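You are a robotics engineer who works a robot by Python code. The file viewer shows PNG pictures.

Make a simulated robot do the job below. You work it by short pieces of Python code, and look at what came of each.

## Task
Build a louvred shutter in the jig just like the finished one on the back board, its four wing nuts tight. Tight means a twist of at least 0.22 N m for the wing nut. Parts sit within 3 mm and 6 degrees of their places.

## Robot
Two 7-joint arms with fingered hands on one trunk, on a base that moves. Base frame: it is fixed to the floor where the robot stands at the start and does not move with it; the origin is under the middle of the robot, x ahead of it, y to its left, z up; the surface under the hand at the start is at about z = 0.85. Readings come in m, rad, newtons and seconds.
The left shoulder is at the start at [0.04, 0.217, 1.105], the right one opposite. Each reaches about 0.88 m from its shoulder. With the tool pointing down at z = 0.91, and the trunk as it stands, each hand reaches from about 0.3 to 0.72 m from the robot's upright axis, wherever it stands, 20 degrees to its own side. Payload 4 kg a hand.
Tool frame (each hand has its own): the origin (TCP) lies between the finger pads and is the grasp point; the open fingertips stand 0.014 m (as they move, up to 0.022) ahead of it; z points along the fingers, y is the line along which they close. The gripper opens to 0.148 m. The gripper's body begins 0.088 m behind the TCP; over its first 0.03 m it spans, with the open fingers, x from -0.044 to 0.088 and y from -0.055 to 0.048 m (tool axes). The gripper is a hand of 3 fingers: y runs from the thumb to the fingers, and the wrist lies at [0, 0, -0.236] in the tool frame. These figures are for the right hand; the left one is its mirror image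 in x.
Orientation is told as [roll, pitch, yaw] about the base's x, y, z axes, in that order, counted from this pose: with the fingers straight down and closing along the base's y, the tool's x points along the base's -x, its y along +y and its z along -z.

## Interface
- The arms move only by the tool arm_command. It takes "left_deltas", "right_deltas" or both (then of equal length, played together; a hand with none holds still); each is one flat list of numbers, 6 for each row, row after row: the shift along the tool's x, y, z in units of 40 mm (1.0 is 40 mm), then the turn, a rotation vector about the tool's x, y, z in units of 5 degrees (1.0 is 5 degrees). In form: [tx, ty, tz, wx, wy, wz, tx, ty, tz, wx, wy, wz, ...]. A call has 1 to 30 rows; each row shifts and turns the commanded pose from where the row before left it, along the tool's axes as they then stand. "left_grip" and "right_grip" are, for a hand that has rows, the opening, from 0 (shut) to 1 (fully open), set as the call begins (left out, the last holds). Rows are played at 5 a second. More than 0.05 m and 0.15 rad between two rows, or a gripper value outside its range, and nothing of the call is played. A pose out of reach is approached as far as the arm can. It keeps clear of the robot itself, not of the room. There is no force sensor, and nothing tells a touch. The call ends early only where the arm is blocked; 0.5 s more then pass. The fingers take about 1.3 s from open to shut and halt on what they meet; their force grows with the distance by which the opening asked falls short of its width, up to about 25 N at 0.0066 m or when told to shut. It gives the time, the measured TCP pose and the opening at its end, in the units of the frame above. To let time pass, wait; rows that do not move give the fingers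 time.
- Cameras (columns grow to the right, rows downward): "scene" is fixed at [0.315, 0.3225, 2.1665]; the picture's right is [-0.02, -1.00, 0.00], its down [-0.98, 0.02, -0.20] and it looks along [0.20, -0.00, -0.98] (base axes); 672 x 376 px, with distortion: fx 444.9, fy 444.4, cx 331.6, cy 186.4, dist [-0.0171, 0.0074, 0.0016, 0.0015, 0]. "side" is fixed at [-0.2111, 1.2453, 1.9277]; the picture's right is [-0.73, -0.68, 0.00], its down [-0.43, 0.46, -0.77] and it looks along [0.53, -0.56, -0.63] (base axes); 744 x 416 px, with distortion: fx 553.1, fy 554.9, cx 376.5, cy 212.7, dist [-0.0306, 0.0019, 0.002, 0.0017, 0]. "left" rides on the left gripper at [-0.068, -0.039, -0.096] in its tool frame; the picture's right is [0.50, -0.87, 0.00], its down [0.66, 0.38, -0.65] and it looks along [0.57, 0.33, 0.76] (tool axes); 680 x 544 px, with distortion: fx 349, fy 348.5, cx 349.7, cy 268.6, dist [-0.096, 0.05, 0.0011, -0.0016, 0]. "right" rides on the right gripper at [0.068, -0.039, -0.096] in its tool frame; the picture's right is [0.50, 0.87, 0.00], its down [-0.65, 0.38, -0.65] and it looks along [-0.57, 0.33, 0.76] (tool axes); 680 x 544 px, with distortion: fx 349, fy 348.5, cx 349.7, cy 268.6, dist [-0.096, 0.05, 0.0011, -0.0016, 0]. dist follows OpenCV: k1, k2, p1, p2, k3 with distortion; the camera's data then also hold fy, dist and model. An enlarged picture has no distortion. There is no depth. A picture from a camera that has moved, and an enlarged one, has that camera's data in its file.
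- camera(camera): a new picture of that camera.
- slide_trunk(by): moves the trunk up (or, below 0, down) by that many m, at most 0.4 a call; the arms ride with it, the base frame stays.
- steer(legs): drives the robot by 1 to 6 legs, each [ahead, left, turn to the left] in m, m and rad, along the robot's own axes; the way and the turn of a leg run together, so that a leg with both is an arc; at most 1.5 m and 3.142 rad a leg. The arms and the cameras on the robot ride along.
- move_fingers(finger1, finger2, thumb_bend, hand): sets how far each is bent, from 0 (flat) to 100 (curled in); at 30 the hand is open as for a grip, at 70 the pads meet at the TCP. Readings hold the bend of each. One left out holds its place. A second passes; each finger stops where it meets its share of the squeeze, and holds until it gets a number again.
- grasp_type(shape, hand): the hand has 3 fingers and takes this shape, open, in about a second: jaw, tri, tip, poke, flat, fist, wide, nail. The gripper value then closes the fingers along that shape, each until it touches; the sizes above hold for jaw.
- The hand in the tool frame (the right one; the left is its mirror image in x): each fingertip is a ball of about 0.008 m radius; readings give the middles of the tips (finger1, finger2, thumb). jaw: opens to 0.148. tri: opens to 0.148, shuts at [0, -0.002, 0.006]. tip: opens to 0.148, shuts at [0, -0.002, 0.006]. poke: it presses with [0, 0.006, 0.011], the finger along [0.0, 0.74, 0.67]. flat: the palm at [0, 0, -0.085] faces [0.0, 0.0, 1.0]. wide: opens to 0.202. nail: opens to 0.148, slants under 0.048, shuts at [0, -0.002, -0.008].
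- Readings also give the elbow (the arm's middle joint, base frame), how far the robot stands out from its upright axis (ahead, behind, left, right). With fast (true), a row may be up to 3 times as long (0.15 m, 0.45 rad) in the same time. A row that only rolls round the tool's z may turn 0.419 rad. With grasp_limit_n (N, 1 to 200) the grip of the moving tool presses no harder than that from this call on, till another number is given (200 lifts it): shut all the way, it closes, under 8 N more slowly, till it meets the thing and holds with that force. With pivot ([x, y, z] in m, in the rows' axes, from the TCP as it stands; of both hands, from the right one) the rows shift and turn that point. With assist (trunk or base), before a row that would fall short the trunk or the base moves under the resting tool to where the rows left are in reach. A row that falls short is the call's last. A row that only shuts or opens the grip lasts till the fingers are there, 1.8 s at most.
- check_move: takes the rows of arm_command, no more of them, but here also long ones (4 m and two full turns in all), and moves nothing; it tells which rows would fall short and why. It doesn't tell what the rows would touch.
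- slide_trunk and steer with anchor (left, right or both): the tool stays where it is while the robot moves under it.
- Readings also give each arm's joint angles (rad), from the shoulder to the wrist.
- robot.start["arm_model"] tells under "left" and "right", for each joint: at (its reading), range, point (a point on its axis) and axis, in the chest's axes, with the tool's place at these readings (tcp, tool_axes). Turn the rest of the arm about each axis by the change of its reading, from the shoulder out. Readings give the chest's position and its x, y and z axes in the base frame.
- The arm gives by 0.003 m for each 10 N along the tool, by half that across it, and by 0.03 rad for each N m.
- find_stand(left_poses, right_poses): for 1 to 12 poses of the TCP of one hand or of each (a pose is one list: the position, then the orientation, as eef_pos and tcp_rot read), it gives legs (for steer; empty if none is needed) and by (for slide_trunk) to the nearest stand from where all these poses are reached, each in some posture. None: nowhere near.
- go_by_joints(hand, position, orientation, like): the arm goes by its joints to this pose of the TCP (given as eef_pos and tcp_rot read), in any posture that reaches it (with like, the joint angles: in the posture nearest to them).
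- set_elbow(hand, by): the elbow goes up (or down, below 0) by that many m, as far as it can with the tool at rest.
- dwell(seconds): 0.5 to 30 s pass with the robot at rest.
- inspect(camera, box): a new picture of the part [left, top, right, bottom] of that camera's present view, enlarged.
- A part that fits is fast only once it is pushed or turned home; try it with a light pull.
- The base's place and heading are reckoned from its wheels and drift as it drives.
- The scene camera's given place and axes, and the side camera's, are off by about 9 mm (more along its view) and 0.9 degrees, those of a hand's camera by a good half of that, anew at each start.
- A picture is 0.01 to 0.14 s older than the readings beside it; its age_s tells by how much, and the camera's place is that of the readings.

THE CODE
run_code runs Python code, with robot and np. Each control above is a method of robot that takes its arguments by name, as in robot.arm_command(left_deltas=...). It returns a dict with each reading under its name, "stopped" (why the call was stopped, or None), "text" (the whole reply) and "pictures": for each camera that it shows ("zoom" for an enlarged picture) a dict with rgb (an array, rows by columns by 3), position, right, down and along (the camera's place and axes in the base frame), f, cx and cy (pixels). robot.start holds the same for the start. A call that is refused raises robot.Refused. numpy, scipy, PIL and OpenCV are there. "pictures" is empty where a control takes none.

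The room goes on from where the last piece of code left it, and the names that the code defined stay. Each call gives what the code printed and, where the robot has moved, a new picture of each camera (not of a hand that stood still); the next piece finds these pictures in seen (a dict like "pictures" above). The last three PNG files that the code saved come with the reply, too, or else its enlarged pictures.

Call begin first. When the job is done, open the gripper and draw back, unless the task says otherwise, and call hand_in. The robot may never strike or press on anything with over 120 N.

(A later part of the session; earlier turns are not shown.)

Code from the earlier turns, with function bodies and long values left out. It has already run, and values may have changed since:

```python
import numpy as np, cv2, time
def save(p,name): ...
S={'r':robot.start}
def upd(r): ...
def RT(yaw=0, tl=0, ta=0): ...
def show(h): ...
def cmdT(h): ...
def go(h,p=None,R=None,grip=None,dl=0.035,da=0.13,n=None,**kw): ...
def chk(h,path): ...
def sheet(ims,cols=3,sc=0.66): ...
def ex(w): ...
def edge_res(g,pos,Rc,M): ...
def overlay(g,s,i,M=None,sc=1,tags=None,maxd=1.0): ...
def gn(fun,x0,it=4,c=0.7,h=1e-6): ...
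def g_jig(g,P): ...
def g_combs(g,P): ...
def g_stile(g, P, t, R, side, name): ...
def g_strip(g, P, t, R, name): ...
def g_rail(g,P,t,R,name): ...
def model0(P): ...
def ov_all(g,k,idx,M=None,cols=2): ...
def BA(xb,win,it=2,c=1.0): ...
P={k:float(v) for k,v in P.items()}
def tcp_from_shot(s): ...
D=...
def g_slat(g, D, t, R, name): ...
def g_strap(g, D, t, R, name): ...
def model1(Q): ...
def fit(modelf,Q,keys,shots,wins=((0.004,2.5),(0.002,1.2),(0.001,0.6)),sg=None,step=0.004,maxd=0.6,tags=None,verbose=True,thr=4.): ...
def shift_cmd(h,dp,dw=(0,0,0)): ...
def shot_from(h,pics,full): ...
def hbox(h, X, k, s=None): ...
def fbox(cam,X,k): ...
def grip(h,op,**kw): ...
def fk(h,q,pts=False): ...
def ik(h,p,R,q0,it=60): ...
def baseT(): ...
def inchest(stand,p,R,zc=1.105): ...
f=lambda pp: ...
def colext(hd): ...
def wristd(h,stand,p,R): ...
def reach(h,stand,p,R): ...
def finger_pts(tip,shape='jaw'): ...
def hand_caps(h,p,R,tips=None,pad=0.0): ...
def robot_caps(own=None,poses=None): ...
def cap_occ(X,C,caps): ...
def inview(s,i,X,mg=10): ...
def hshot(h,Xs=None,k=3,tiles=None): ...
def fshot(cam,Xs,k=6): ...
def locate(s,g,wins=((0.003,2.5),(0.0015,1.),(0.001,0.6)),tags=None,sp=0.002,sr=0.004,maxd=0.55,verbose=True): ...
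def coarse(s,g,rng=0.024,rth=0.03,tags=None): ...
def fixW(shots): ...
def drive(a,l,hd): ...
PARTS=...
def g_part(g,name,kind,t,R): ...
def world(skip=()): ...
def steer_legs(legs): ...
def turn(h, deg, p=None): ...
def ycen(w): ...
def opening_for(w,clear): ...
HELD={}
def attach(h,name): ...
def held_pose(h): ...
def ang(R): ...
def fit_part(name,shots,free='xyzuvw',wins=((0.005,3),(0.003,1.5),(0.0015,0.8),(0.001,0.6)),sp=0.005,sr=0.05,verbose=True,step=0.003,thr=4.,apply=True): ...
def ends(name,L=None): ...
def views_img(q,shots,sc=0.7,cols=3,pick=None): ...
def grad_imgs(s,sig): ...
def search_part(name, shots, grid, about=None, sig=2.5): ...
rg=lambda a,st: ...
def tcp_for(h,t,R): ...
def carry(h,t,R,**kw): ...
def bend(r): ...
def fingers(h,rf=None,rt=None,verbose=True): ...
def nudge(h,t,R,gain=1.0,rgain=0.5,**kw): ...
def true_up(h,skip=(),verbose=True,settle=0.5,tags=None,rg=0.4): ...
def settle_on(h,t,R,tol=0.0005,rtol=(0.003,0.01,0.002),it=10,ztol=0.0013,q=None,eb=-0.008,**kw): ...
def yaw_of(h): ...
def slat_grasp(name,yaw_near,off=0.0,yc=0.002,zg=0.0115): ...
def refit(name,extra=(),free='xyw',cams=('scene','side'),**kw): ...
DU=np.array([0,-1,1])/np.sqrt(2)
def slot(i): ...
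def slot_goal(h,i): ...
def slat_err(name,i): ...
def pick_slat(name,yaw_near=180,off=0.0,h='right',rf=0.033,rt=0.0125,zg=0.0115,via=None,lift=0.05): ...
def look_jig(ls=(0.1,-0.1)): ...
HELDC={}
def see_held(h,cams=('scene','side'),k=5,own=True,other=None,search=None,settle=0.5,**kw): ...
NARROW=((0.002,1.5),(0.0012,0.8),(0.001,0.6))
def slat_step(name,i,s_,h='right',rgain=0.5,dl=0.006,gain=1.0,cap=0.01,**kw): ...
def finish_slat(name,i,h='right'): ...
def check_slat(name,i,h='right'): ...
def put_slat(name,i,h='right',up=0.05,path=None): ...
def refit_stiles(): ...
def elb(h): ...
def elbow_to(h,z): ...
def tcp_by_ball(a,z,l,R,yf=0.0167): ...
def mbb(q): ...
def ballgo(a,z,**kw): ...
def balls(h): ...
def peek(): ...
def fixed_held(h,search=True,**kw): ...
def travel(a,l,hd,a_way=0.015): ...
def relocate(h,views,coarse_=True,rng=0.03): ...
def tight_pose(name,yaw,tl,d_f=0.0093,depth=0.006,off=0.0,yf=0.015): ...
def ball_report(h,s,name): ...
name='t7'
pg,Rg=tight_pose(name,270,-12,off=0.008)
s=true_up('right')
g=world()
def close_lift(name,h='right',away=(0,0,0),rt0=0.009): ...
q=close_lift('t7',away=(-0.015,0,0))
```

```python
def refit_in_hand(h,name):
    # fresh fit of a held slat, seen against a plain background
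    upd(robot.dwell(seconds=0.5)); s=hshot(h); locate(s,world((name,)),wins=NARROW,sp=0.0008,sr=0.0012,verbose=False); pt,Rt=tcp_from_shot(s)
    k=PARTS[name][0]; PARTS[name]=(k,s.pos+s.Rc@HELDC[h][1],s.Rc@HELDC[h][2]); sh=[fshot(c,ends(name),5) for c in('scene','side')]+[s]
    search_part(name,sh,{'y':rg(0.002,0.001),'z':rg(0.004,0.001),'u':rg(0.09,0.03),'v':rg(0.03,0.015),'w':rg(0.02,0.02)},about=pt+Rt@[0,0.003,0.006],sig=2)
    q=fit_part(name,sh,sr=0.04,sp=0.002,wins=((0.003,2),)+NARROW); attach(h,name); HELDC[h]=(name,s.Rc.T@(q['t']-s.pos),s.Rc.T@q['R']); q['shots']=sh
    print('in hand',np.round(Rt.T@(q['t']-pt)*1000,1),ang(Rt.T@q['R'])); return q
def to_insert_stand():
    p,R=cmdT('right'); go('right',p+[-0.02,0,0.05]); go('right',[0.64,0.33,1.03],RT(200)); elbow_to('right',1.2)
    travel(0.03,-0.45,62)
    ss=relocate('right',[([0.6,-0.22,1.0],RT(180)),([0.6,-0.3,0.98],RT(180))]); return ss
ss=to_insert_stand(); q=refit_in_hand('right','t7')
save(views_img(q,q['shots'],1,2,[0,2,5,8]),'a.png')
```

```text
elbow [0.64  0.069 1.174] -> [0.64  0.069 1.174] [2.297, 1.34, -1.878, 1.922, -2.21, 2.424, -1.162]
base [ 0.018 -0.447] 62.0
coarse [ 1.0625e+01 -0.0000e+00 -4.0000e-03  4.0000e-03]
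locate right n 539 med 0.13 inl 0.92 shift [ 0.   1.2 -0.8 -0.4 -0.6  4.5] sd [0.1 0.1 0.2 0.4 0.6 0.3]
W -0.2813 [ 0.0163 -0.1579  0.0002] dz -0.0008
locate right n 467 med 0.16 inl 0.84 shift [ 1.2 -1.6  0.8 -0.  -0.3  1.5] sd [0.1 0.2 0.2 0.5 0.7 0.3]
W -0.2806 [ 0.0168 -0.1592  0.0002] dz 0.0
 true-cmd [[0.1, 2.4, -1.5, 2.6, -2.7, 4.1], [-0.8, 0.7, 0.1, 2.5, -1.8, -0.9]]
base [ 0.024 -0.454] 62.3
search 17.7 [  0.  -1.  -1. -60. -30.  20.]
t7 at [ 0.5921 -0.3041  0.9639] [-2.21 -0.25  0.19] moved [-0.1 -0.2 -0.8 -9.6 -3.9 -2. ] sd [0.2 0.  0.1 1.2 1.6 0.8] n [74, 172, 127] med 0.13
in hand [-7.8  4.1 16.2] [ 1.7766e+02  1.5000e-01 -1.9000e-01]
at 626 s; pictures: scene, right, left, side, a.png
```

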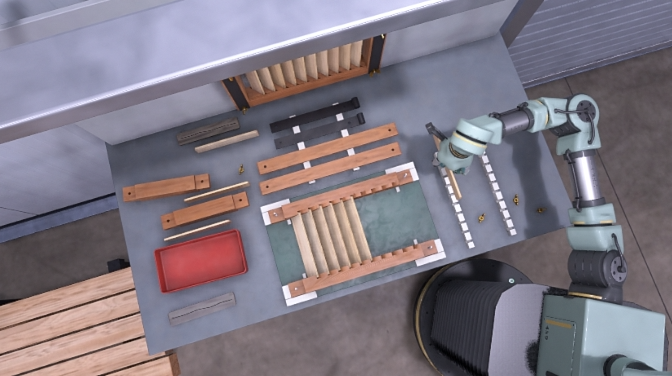

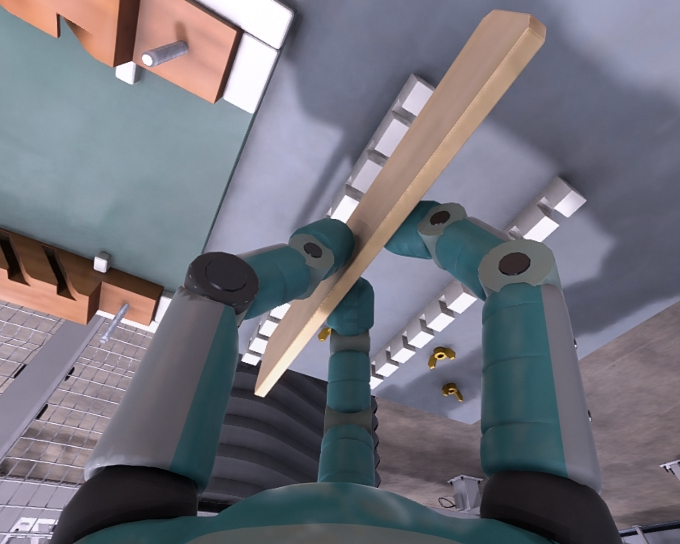

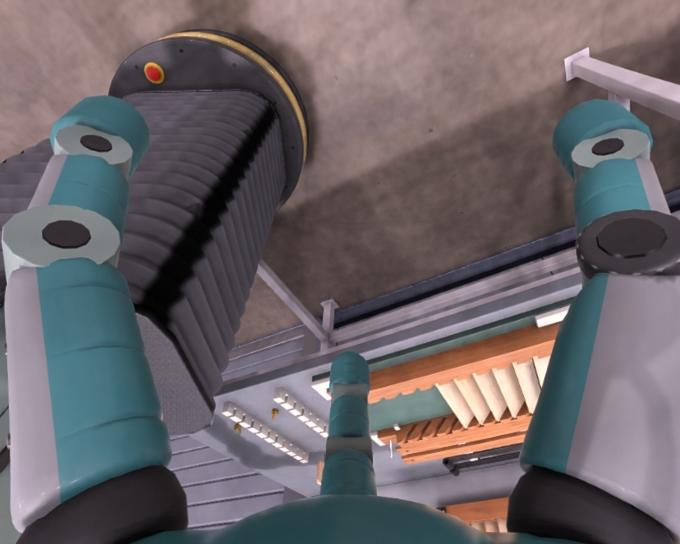

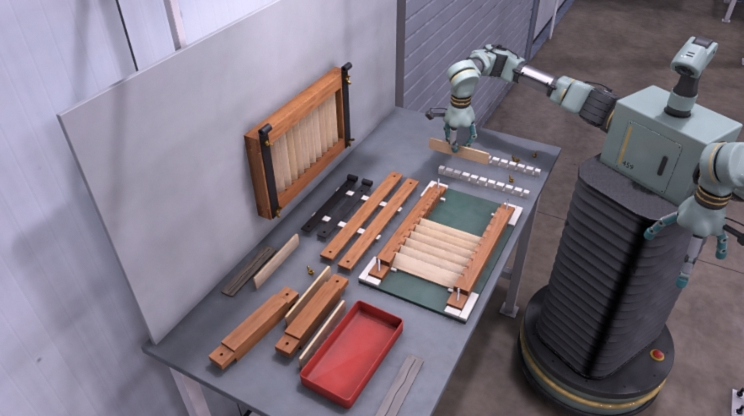

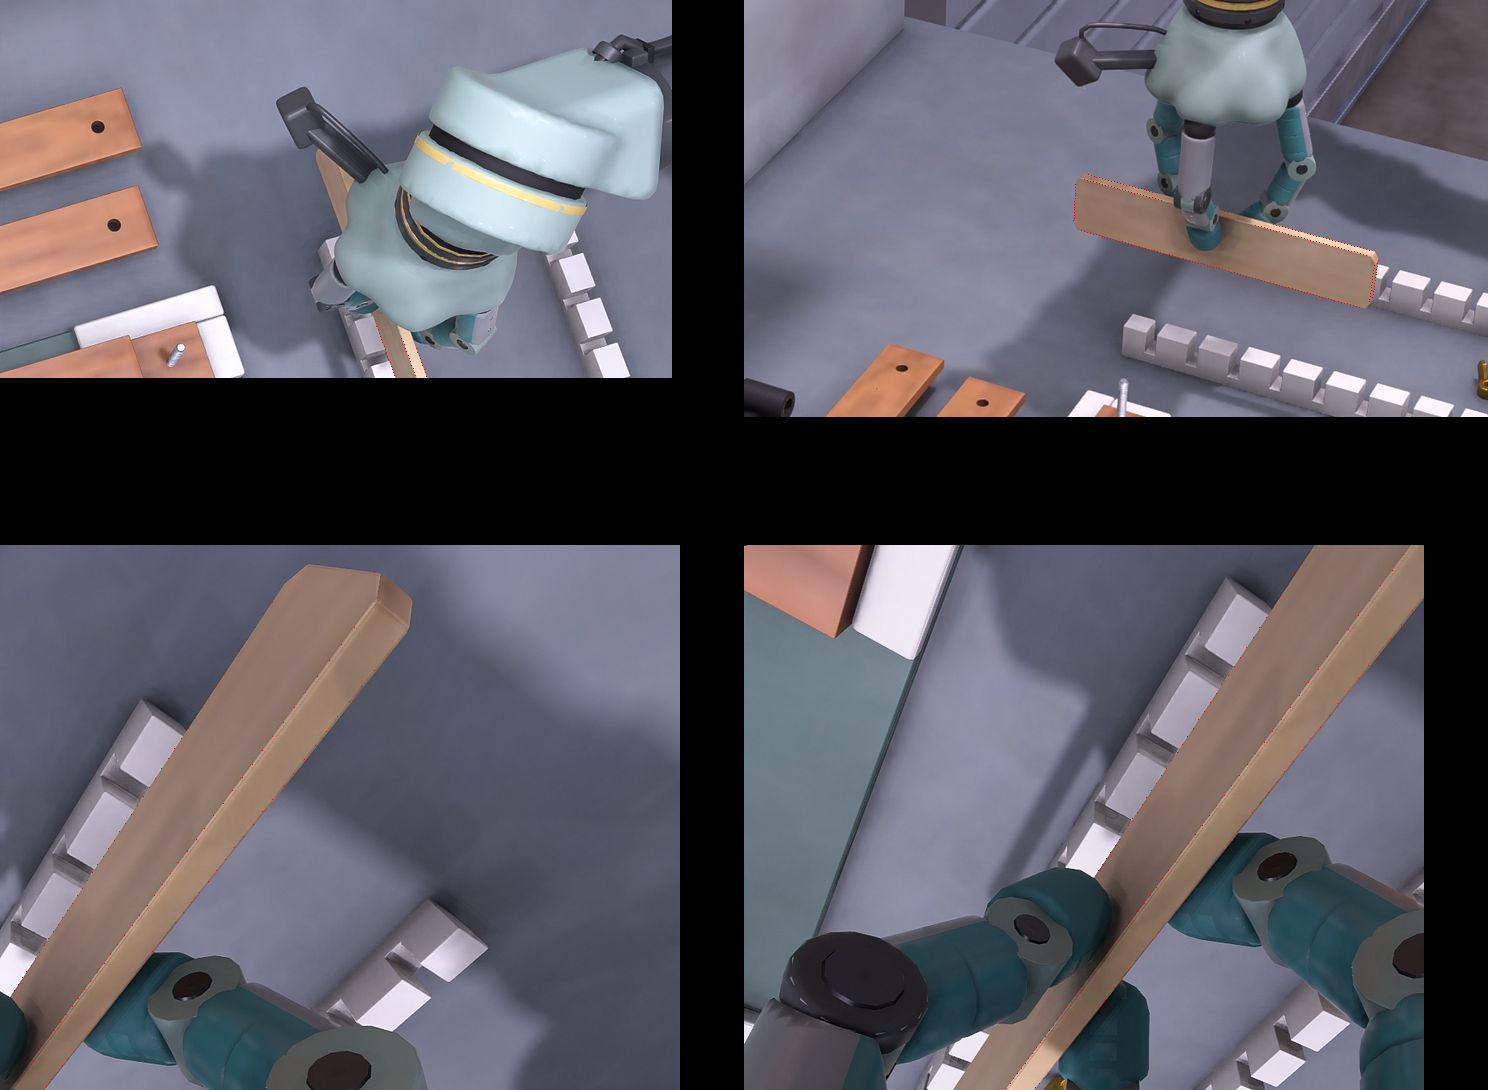

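```python
q,ok=put_slat('t7',6,path=[([0.6,-0.27,1.01],RT(180))]); print(ok,elb('right')); look_jig()
def to_left_stand(l=0.22):
    grip('right',0.06); go('right',[0.58,-0.36,1.04],RT(190)); elbow_to('right',1.22)
    travel(None,l,62); ss=relocate('right',[([0.63,0.27,1.04],RT(220))])
    if ss[0].q[2]<0.8: print('not located'); return None
    drive(0.075,l,62); return relocate('right',[([0.65,0.27,1.03],RT(220)),([0.68,0.33,1.02],RT(270))],rng=0.012)
if ok: ss=to_left_stand()
```

```text
t7 at [ 0.5018 -0.0901  0.9304] [43.7  -0.43 -0.23] moved [ -0.   -0.3   0.6 -16.4  -4.2  -0.5] sd [0.1 0.  0.1 1.3 1.3 0.6] n [171, 62, 123] med 0.32
{'a': np.float64(1.5), 'n': [3.7, 4.2], 's': [64.3, 65.8], 'tilt': np.float64(1.3)} [1.532, 1.218, -1.496, 2.142, -2.253, 1.03, 0.309]
poor fit
False [ 0.596 -0.538  1.095]
at 633 s; pictures: scene, right, side, a.png
```

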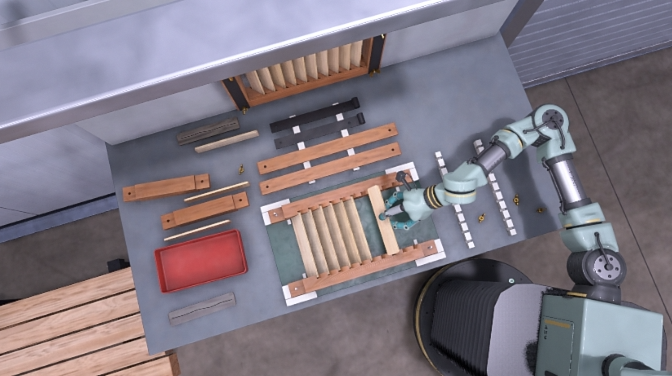

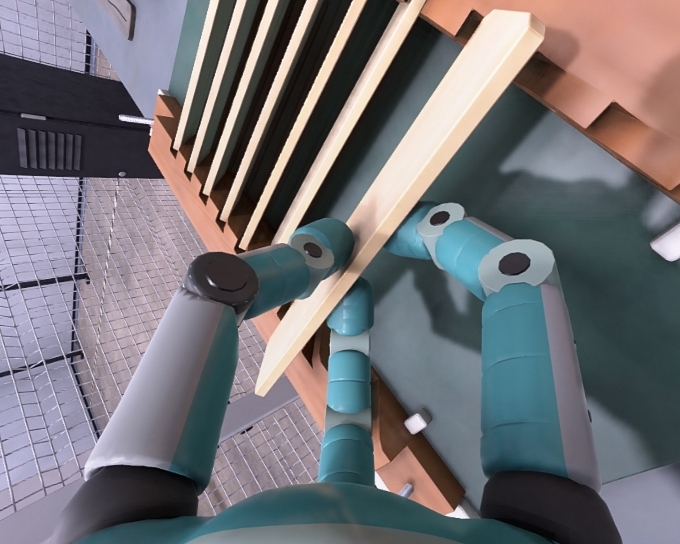

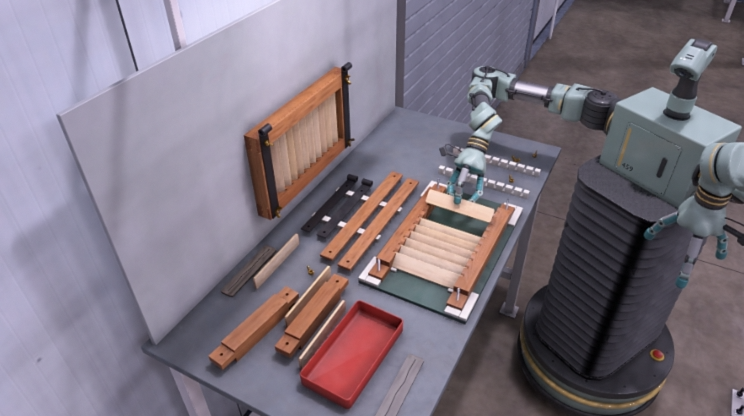

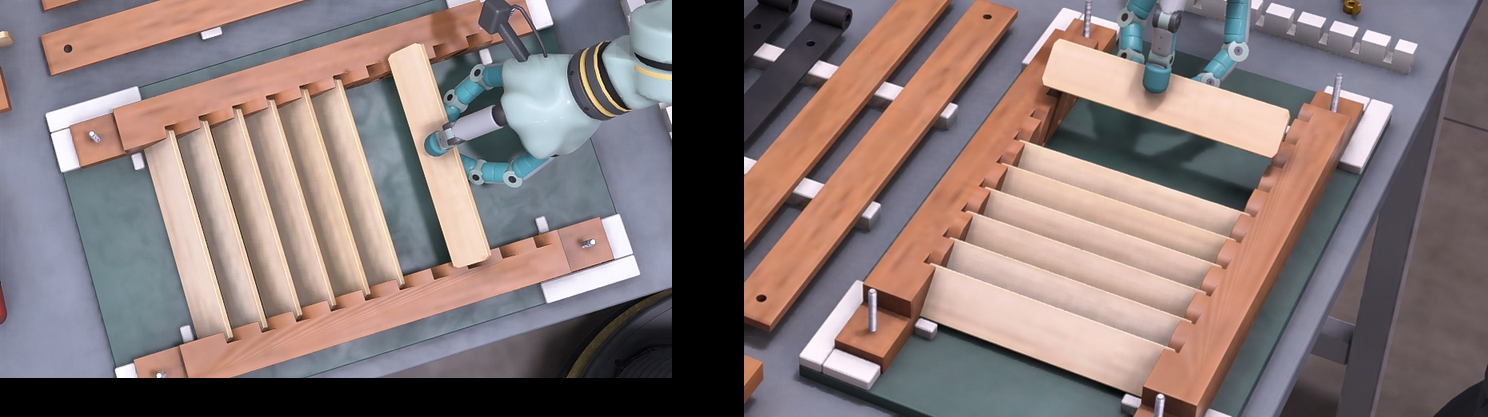

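```python
def enter_slat(name,i,h='right'):
    q,er=slat_step(name,i,0.051,h,rgain=1)
    for n in range(5):
        if abs(er['a'])<0.9 and max(np.abs(er['n']))<1.0 and abs(er['tilt'])<1.5: break
        q,er=slat_step(name,i,0.051,h,gain=0.8)
    else: return q,False
    save(views_img(q,q['shots'],0.8,2,[0,1,2,8]),'b.png')
    if q['_med']>0.36: return q,False
    q,er=slat_step(name,i,0.036,h,rgain=0,gain=0.5,cap=0.0006)
    if max(er['s'])>38: print('LAGS'); return q,False
    return finish_slat(name,i,h)
def put_slat(name,i,h='right',up=0.05,path=None):
    t,R=slot_goal(h,i); ph,Rh=tcp_for(h,t+DU*0.055+[0,0,0.07],R); p,R_=cmdT(h)
    path=(path if path is not None else [(p+[-0.02,0,up],R_)])+[(ph,Rh)]; c=chk(h,path+[tcp_for(h,t,R)])
    if 'every row is in reach' not in c: print(c); return None,False
    for a,b in path: go(h,a,b)
    carry(h,t+DU*0.06+[0,0,0.005],R,dl=0.015); q=see_held(h,sr=0.015,sp=0.0015,wins=NARROW); print(slat_err(name,i),S['r'][h+'_joint angles'])
    if q['_med']>0.4 or abs(slat_err(name,i)['tilt'])>3: print('poor fit'); return q,False
    return enter_slat(name,i,h)
q,ok=enter_slat('t7',6); print(ok,elb('right')); look_jig()
if ok: ss=to_left_stand()
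```

```text
s 0.051 a -0.3 n [-0.2, 1.0] s [51.6, 51.7] tilt -0.1 med 0.33 [171, 62, 123]
  s 0.051 a -0.8 n [-0.6, 0.6] s [51.1, 51.1] tilt -0.1 med 0.27 [170, 61, 120]
  s 0.036 a 0.1 n [-0.4, -0.1] s [35.8, 34.8] tilt -1.5 med 0.16 [157, 60, 127]
  s 0.02 a -0.4 n [0.4, 1.2] s [19.8, 19.3] tilt 0.1 med 0.36 [154, 57, 122]
  s 0.006 a 0.4 n [-0.1, 0.3] s [6.5, 6.0] tilt 0.8 med 0.26 [152, 53, 115]
  s -0.0003 a 0.6 n [0.5, 0.7] s [0.2, 0.2] tilt -0.1 med 0.30 [89, 53, 119]
final a -0.0 n [0.3, 0.3] s [0.1, 0.1] tilt -1.3 med 0.22 [120, 60, 134]
True [ 0.595 -0.525  1.107]
elbow [ 0.584 -0.612  1.158] -> [ 0.568 -0.635  1.209] [2.854, 1.297, -2.491, 1.948, -1.991, 2.239, -0.911]
base [0.005 0.192] 62.1
coarse [ 1.0577e+01 -6.0000e-03  0.0000e+00 -8.0000e-03]
locate right n 1086 med 0.12 inl 0.95 shift [ 1.   1.2  0.   0.8  1.8 -0. ] sd [0.2 0.2 0.3 0.9 0.5 0.4]
W -0.2746 [ 0.0196 -0.1537  0.0002] dz 0.0
 true-cmd [[0.1, -0.7, -0.8, -3.0, 0.5, -6.5]]
base [0.006 0.198] 62.4
base [0.074 0.224] 62.1
coarse [10.189  0.     0.     0.   ]
locate right n 1033 med 0.12 inl 0.93 shift [ 1.   0.1 -0.5  0.7 -0.3 -1. ] sd [0.2 0.2 0.3 0.9 0.5 0.3]
W -0.2756 [ 0.0201 -0.153   0.0002] dz -0.0005
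locate right n 1410 med 0.10 inl 0.96 shift [-0.7  0.6 -1.2 -0.   1.1  0.8] sd [0.2 0.2 0.2 0.8 0.5 0.4]
W -0.2751 [ 0.02   -0.153   0.0002] dz -0.0009
 true-cmd [[-4.2, 1.1, 1.8, -0.4, 0.9, 2.8], [-2.2, -0.7, 1.2, -1.7, 1.4, 2.8]]
base [0.075 0.225] 62.1
at 664 s; pictures: scene, right, left, side, b.png, a.png
```

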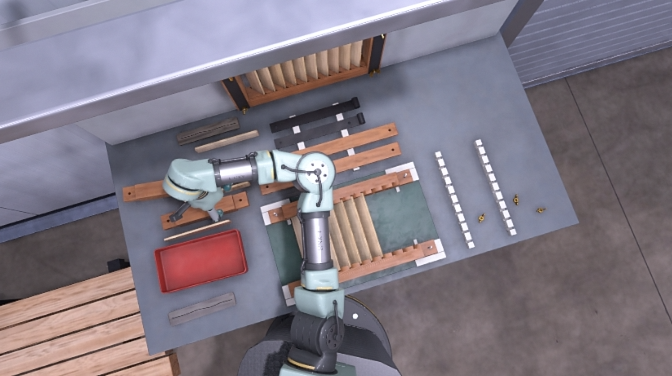

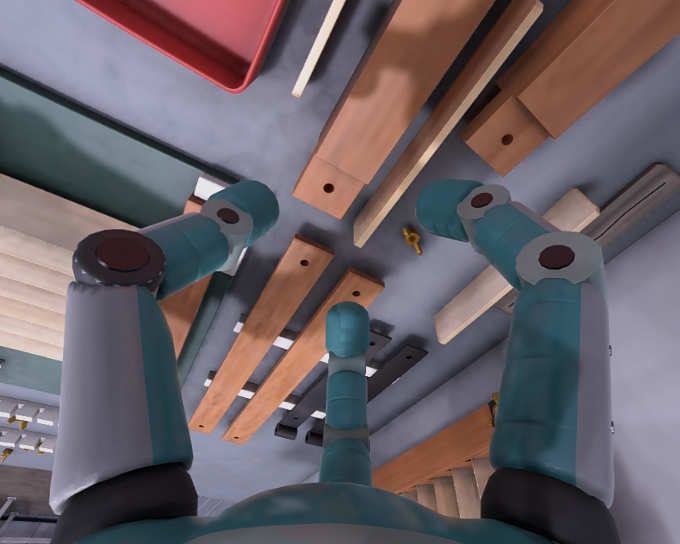

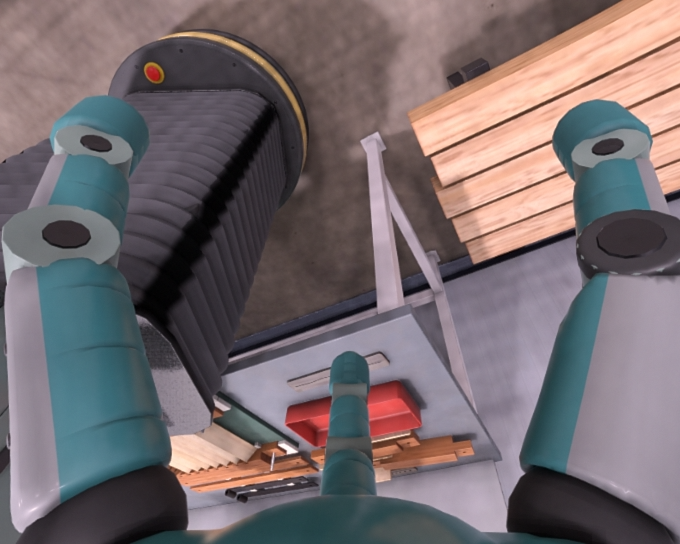

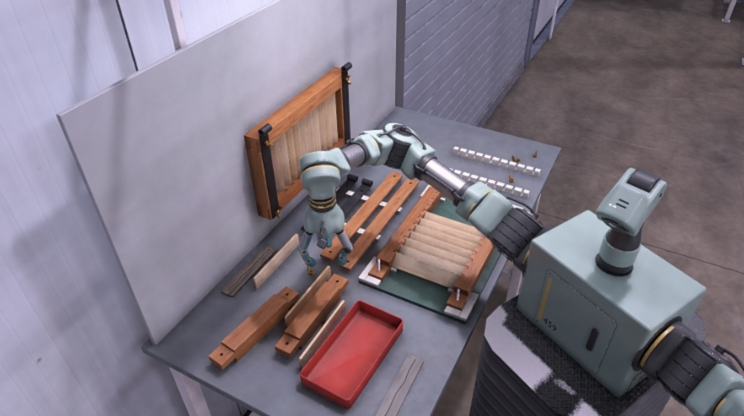

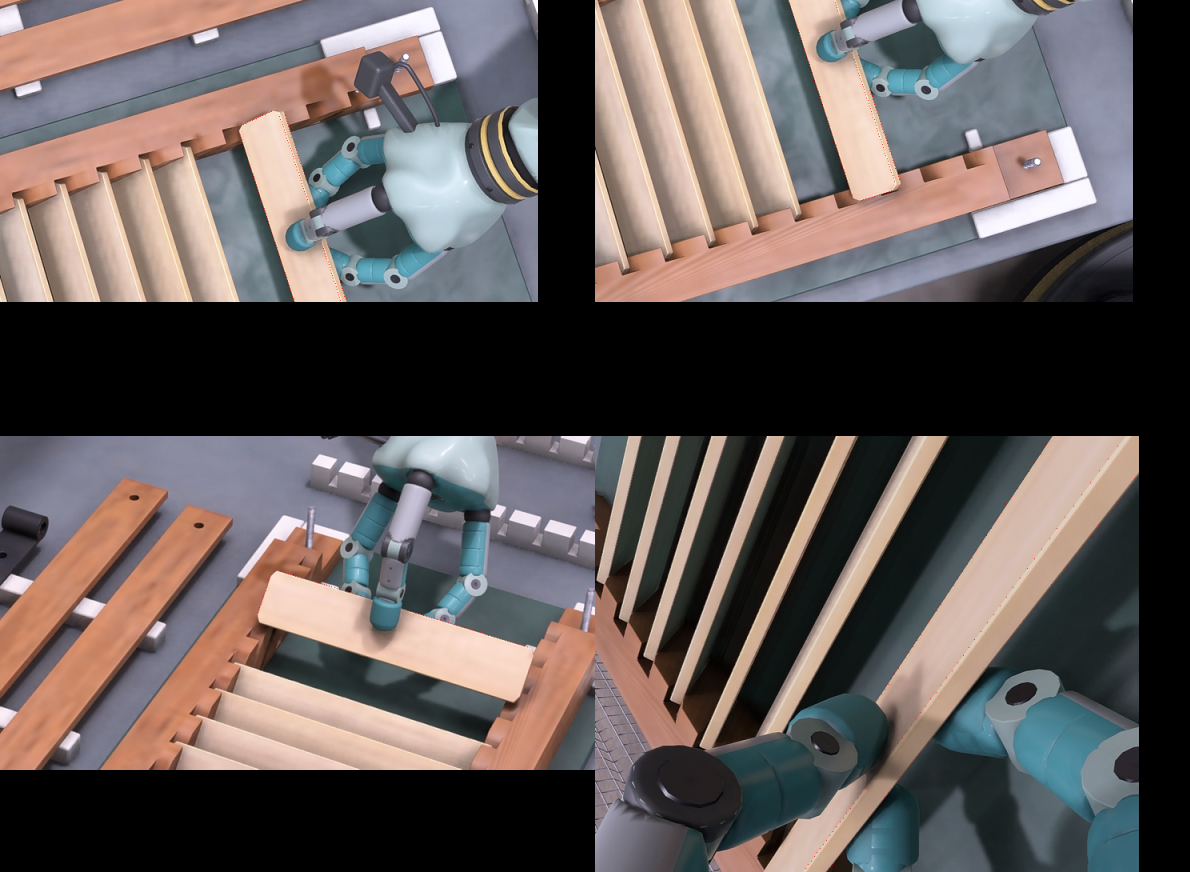

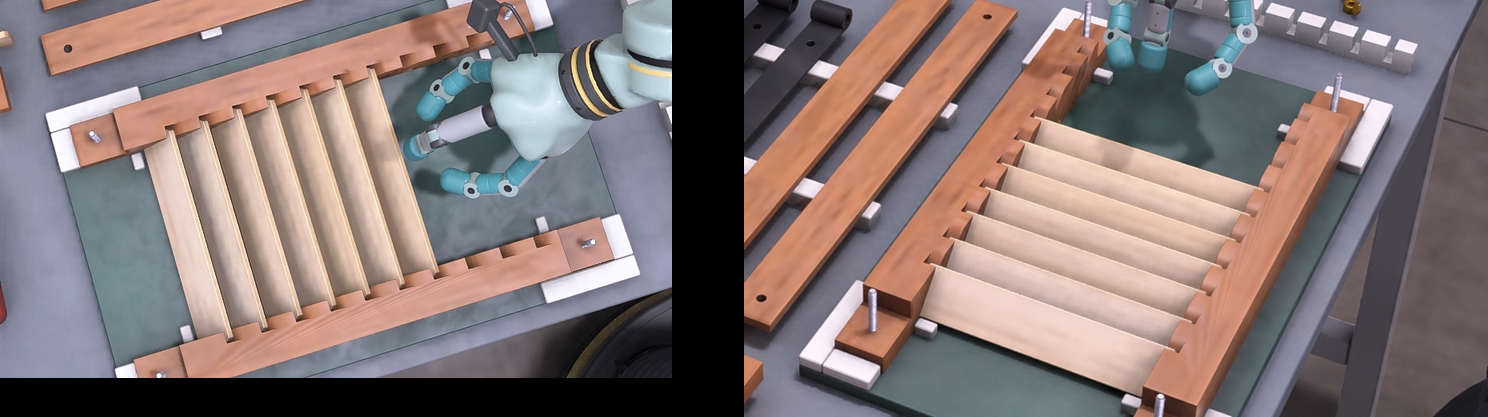

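```python
import inspect
names=['go','turn','play','chk','grip','fingers','bend','elbow_to','drive','travel','relocate','to_left_stand','to_insert_stand','true_up','hshot','fshot','locate','coarse','tcp_from_shot','world','fit_part','search_part','refit','refit_stiles','attach','held_pose','tcp_for','carry','see_held','fixed_held','nudge','settle_on','slot','slat_grasp','pick_slat','tight_pose','ball_report','close_lift','refit_in_hand','put_slat','enter_slat','check_slat','look_jig','plane','ortho','overlay','views_img','sheet','save','lookpose','wristd','reach','RT','cmdT','sync','err','show','upd','fit','ends']
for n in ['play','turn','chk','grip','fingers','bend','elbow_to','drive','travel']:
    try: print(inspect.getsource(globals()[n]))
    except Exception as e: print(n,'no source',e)
a=robot.camera(camera='scene')['pictures']['scene']; b=robot.camera(camera='side')['pictures']['side']
save(cv2.resize(a['rgb'],None,fx=2,fy=2,interpolation=cv2.INTER_CUBIC),'a.png'); save(cv2.resize(b['rgb'],None,fx=2,fy=2,interpolation=cv2.INTER_CUBIC),'b.png')
save(robot.camera(camera='right')['pictures']['right'],'c.png')
for n in ['t6','t8','t9','r1','r2']: print(n,PARTS[n][0],np.round(PARTS[n][1],4),ang(PARTS[n][2]))
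print(P); print(D)
```

```text
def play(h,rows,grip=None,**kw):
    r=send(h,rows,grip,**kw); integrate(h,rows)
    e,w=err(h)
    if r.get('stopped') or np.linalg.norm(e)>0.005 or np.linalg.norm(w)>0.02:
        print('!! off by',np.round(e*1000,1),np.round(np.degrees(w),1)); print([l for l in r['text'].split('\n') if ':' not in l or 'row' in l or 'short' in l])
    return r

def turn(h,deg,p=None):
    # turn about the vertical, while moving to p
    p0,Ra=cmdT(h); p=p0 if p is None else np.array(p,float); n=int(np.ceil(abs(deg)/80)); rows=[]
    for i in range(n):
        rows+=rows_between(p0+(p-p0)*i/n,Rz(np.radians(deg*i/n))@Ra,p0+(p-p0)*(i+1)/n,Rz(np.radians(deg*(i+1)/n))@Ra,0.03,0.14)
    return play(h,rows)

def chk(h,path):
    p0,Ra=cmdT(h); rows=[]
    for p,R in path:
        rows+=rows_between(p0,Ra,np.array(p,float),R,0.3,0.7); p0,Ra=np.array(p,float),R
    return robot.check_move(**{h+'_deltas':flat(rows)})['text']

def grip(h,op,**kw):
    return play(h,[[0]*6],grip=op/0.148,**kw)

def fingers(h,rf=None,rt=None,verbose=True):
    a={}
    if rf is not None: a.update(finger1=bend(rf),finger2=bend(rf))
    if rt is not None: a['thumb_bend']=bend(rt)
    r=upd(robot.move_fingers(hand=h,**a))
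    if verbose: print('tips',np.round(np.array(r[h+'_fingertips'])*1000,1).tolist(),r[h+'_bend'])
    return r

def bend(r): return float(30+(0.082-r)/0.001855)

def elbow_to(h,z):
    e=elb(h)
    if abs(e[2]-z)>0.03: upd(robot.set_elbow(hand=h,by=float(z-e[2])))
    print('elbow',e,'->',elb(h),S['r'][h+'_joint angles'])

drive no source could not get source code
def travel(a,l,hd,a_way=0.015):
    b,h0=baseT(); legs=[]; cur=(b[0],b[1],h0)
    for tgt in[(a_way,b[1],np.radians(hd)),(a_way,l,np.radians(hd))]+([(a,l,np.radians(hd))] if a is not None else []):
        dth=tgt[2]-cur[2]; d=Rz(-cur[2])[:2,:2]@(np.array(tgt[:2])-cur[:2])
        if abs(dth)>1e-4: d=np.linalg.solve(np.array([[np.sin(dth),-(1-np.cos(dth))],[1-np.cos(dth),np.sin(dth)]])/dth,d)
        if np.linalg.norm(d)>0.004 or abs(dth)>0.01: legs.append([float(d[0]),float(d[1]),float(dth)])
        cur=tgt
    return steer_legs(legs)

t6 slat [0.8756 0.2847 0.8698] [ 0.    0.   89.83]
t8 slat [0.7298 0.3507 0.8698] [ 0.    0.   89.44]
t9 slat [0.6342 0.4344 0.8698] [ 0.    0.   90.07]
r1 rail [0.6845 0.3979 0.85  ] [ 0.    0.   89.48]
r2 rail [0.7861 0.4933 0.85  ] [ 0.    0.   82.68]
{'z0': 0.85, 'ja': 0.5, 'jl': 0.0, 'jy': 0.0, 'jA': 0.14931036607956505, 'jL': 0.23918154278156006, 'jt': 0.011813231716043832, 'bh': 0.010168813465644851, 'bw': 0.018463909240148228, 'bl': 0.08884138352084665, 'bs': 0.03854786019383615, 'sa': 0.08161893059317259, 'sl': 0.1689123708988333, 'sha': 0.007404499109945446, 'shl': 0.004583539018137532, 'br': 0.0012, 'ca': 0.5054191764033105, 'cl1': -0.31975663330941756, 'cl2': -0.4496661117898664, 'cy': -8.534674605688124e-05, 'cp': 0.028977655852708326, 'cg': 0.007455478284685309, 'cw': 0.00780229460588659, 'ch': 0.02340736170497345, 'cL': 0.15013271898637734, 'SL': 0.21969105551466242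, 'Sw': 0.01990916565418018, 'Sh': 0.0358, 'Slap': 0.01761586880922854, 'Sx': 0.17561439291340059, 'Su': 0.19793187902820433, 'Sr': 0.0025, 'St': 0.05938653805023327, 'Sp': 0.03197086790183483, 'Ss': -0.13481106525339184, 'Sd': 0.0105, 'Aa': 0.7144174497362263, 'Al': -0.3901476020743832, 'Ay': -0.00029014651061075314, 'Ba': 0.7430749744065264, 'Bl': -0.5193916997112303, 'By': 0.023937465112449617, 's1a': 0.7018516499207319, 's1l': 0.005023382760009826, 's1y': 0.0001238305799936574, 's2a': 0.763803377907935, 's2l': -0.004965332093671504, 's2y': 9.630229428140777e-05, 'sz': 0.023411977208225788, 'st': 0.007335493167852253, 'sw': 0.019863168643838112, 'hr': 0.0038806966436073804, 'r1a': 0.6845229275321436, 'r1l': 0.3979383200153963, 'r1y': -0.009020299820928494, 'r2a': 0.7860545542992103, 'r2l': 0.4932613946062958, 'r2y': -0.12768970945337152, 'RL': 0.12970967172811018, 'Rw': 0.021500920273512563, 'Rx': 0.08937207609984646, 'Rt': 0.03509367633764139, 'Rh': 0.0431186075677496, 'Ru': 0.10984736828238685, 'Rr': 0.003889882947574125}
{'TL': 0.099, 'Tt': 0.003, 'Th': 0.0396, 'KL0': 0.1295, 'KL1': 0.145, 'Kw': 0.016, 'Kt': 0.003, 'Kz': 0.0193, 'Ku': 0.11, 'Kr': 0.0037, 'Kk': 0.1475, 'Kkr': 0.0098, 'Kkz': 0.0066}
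at 664 s; pictures: a.png, b.png, c.png
```

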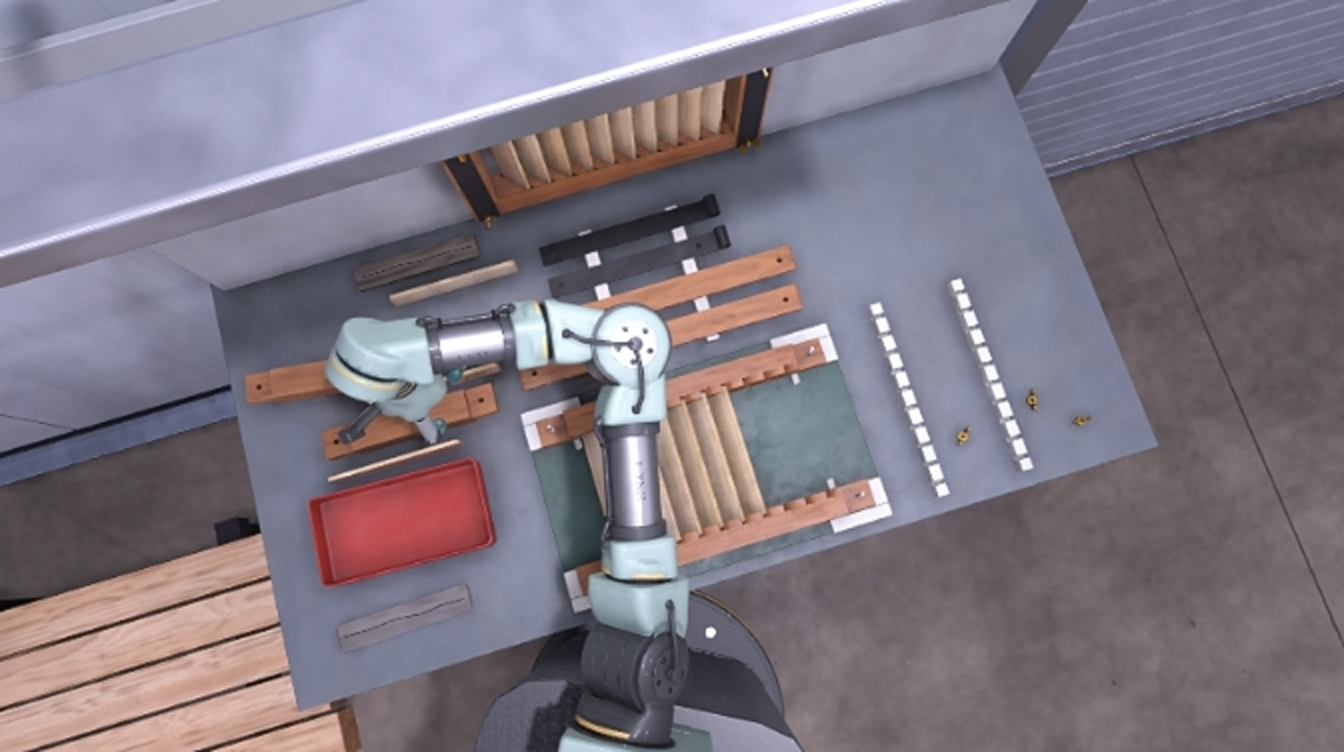

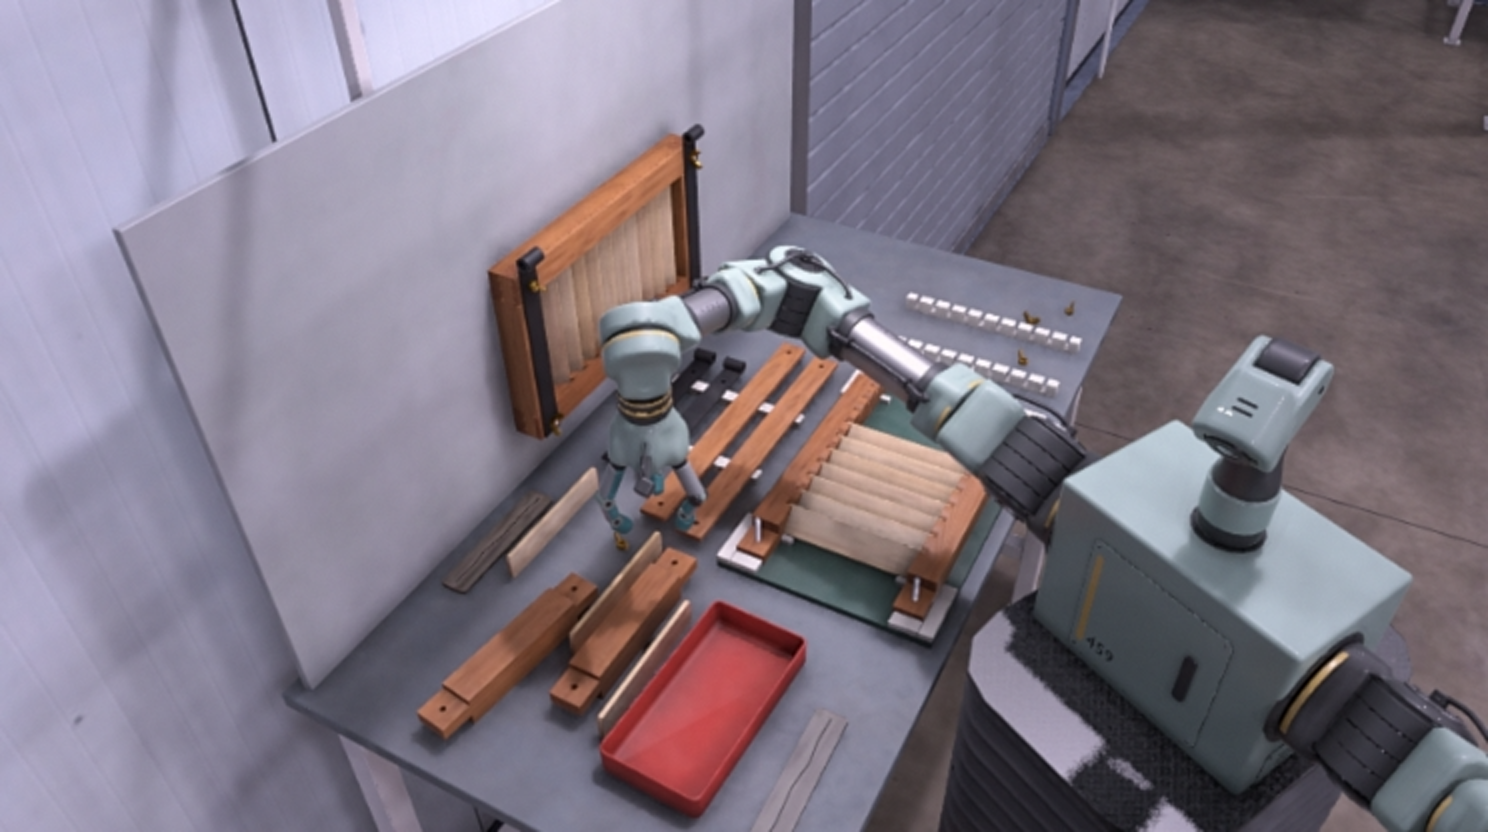

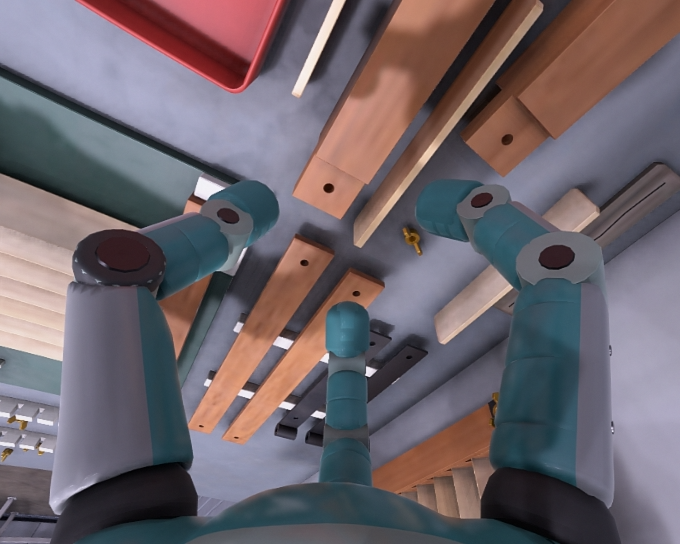

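```python
h='right'
s=true_up(h)
q=refit('t6',[s],sr=0.01,sp=0.002)
pg,Rg=tight_pose('t6',270,-8,d_f=0.0105,depth=0.007,off=0.008)
print(pg, chk(h,[(pg+[-0.03,0.01,0.1],Rg),(pg+[0,0,0.04],Rg),(pg,Rg)]))
fingers(h,0.029,0.0135)
go(h,pg+[-0.03,0.01,0.1],Rg); print(elb(h))
go(h,pg+[0,0,0.04],Rg); s=true_up(h); print(elb(h),S['r'][h+'_joint angles'])
q=refit('t6',[s],sr=0.005,sp=0.001,wins=NARROW)
ball_report(h,s,'t6')
```

```text
true-cmd [ 1.  -1.  -0.3 -0.6  0.3 -0.7] n 1407 med 0.10 inl 0.96
t6 at [0.8756 0.2846 0.8698] [ 0.    0.   89.81] moved [-0.  -0.1  0.   0.   0.  -0.4] sd [0.  0.2 0.6] n [181, 201, 101] med 0.27
[0.873413   0.29262313 0.88645402] every row is in reach
right fingertips at the last pose, as now bent (base frame): [[0.712, 0.699, 0.882], [0.73, 0.636, 0.882], [0.668, 0.653, 0.874]]
tips [[26.8, 15.1, 6.6], [-24.9, 15.0, 6.7], [0.3, -15.3, 5.9]] [58.0, 58.0, 65.0]
[0.64  0.084 1.176]
true-cmd [-0.7 -0.1 -3.2  1.   3.8  0.1] n 421 med 0.16 inl 0.85
[0.639 0.092 1.153] [2.112, 1.3, -2.154, 1.161, -2.087, 1.787, -2.791]
t6 at [0.8756 0.2846 0.8698] [ 0.    0.   89.77] moved [ 0.  -0.   0.   0.   0.  -0.6] sd [0.  0.2 0.4] n [0, 153, 147] med 0.20
balls in t6 [[34.7, -12.9, 49.0], [-17.0, -12.9, 48.8], [8.2, 17.3, 45.5]]
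at 670 s; pictures: scene, right, side, 2561_zoom.png, 2562_zoom.png, 2563_zoom.png
```

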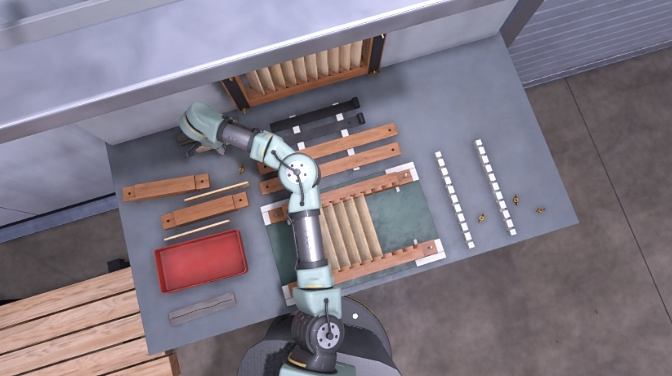

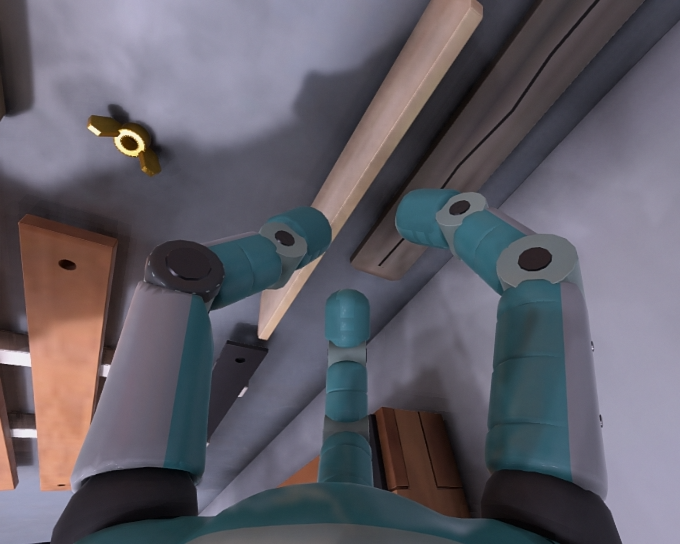

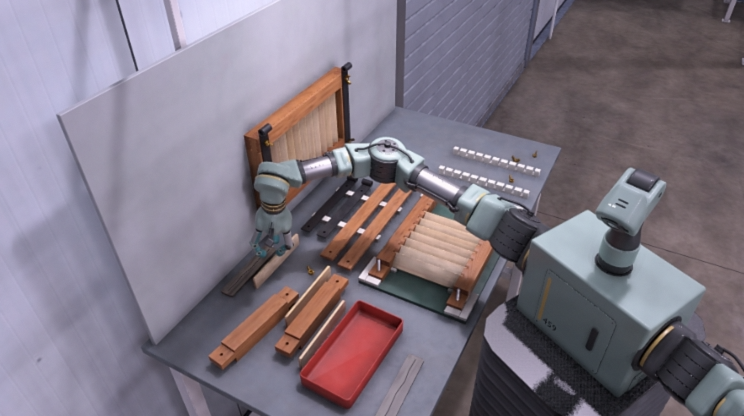

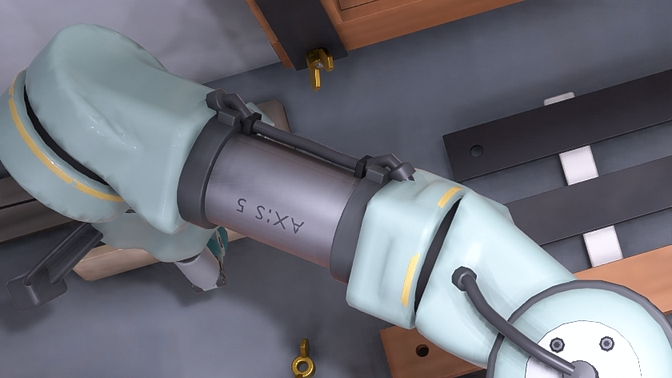

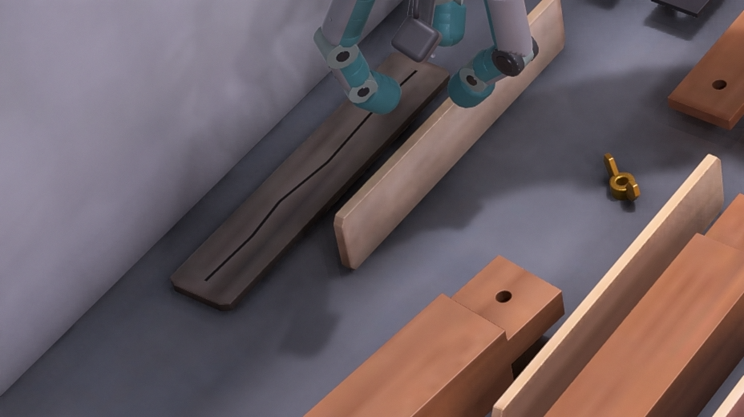

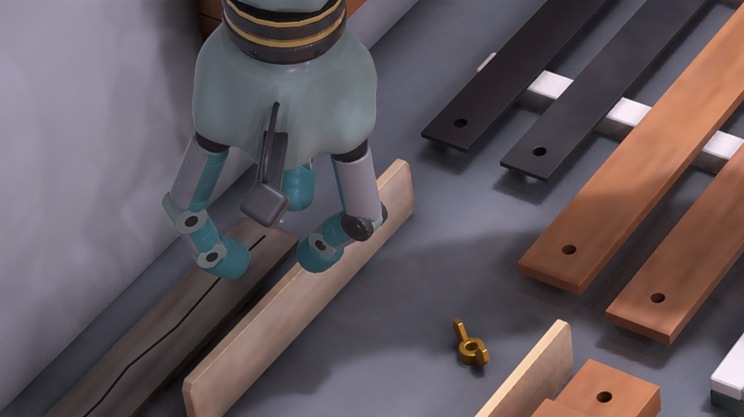

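```python
pg,Rg=tight_pose('t6',270,-8,d_f=0.0115,depth=0.007,off=0.008)
go(h,pg+[0,0,0.018],Rg,dl=0.01); s=true_up(h); ball_report(h,s,'t6')
go(h,pg+[0,0,0.008],Rg,dl=0.006); s=true_up(h); ball_report(h,s,'t6')
go(h,pg,Rg,dl=0.004); upd(robot.dwell(seconds=0.5))
q=close_lift('t6',away=(-0.02,0,0))
save(views_img(q,q['shots'],0.8,2,[0,1,2,8]),'b.png')
```

```text
true-cmd [ 0.3 -0.   1.5  2.1  2.5  0.7] n 337 med 0.21 inl 0.82
balls in t6 [[34.8, -14.9, 31.8], [-16.9, -14.8, 31.5], [8.3, 15.3, 28.2]]
true-cmd [0.7 0.1 1.6 2.  3.  1. ] n 304 med 0.24 inl 0.81
balls in t6 [[35.0, -15.3, 21.8], [-16.7, -15.3, 21.6], [8.4, 14.9, 18.3]]
tips [[18.8, 11.9, 5.4], [-17.5, 12.7, 6.3], [0.0, -4.8, 5.2]] [62.0, 62.0, 70.0]
search 14.3 [ 1.  0. -1.  0. 90.  0.]
t6 at [0.8605 0.285  0.9297] [-3.570e+00  8.000e-02  9.052e+01] moved [  0.4  -0.    0.6  -4.2 -12.7  13.5] sd [0.2 0.2 0.3 2.  1.7 1. ] n [0, 101, 154] med 0.27
in hand [-8.   3.3 18. ] [-1.7557e+02 -1.6000e-01 -7.9000e-01]
at 680 s; pictures: scene, right, side, b.png
```

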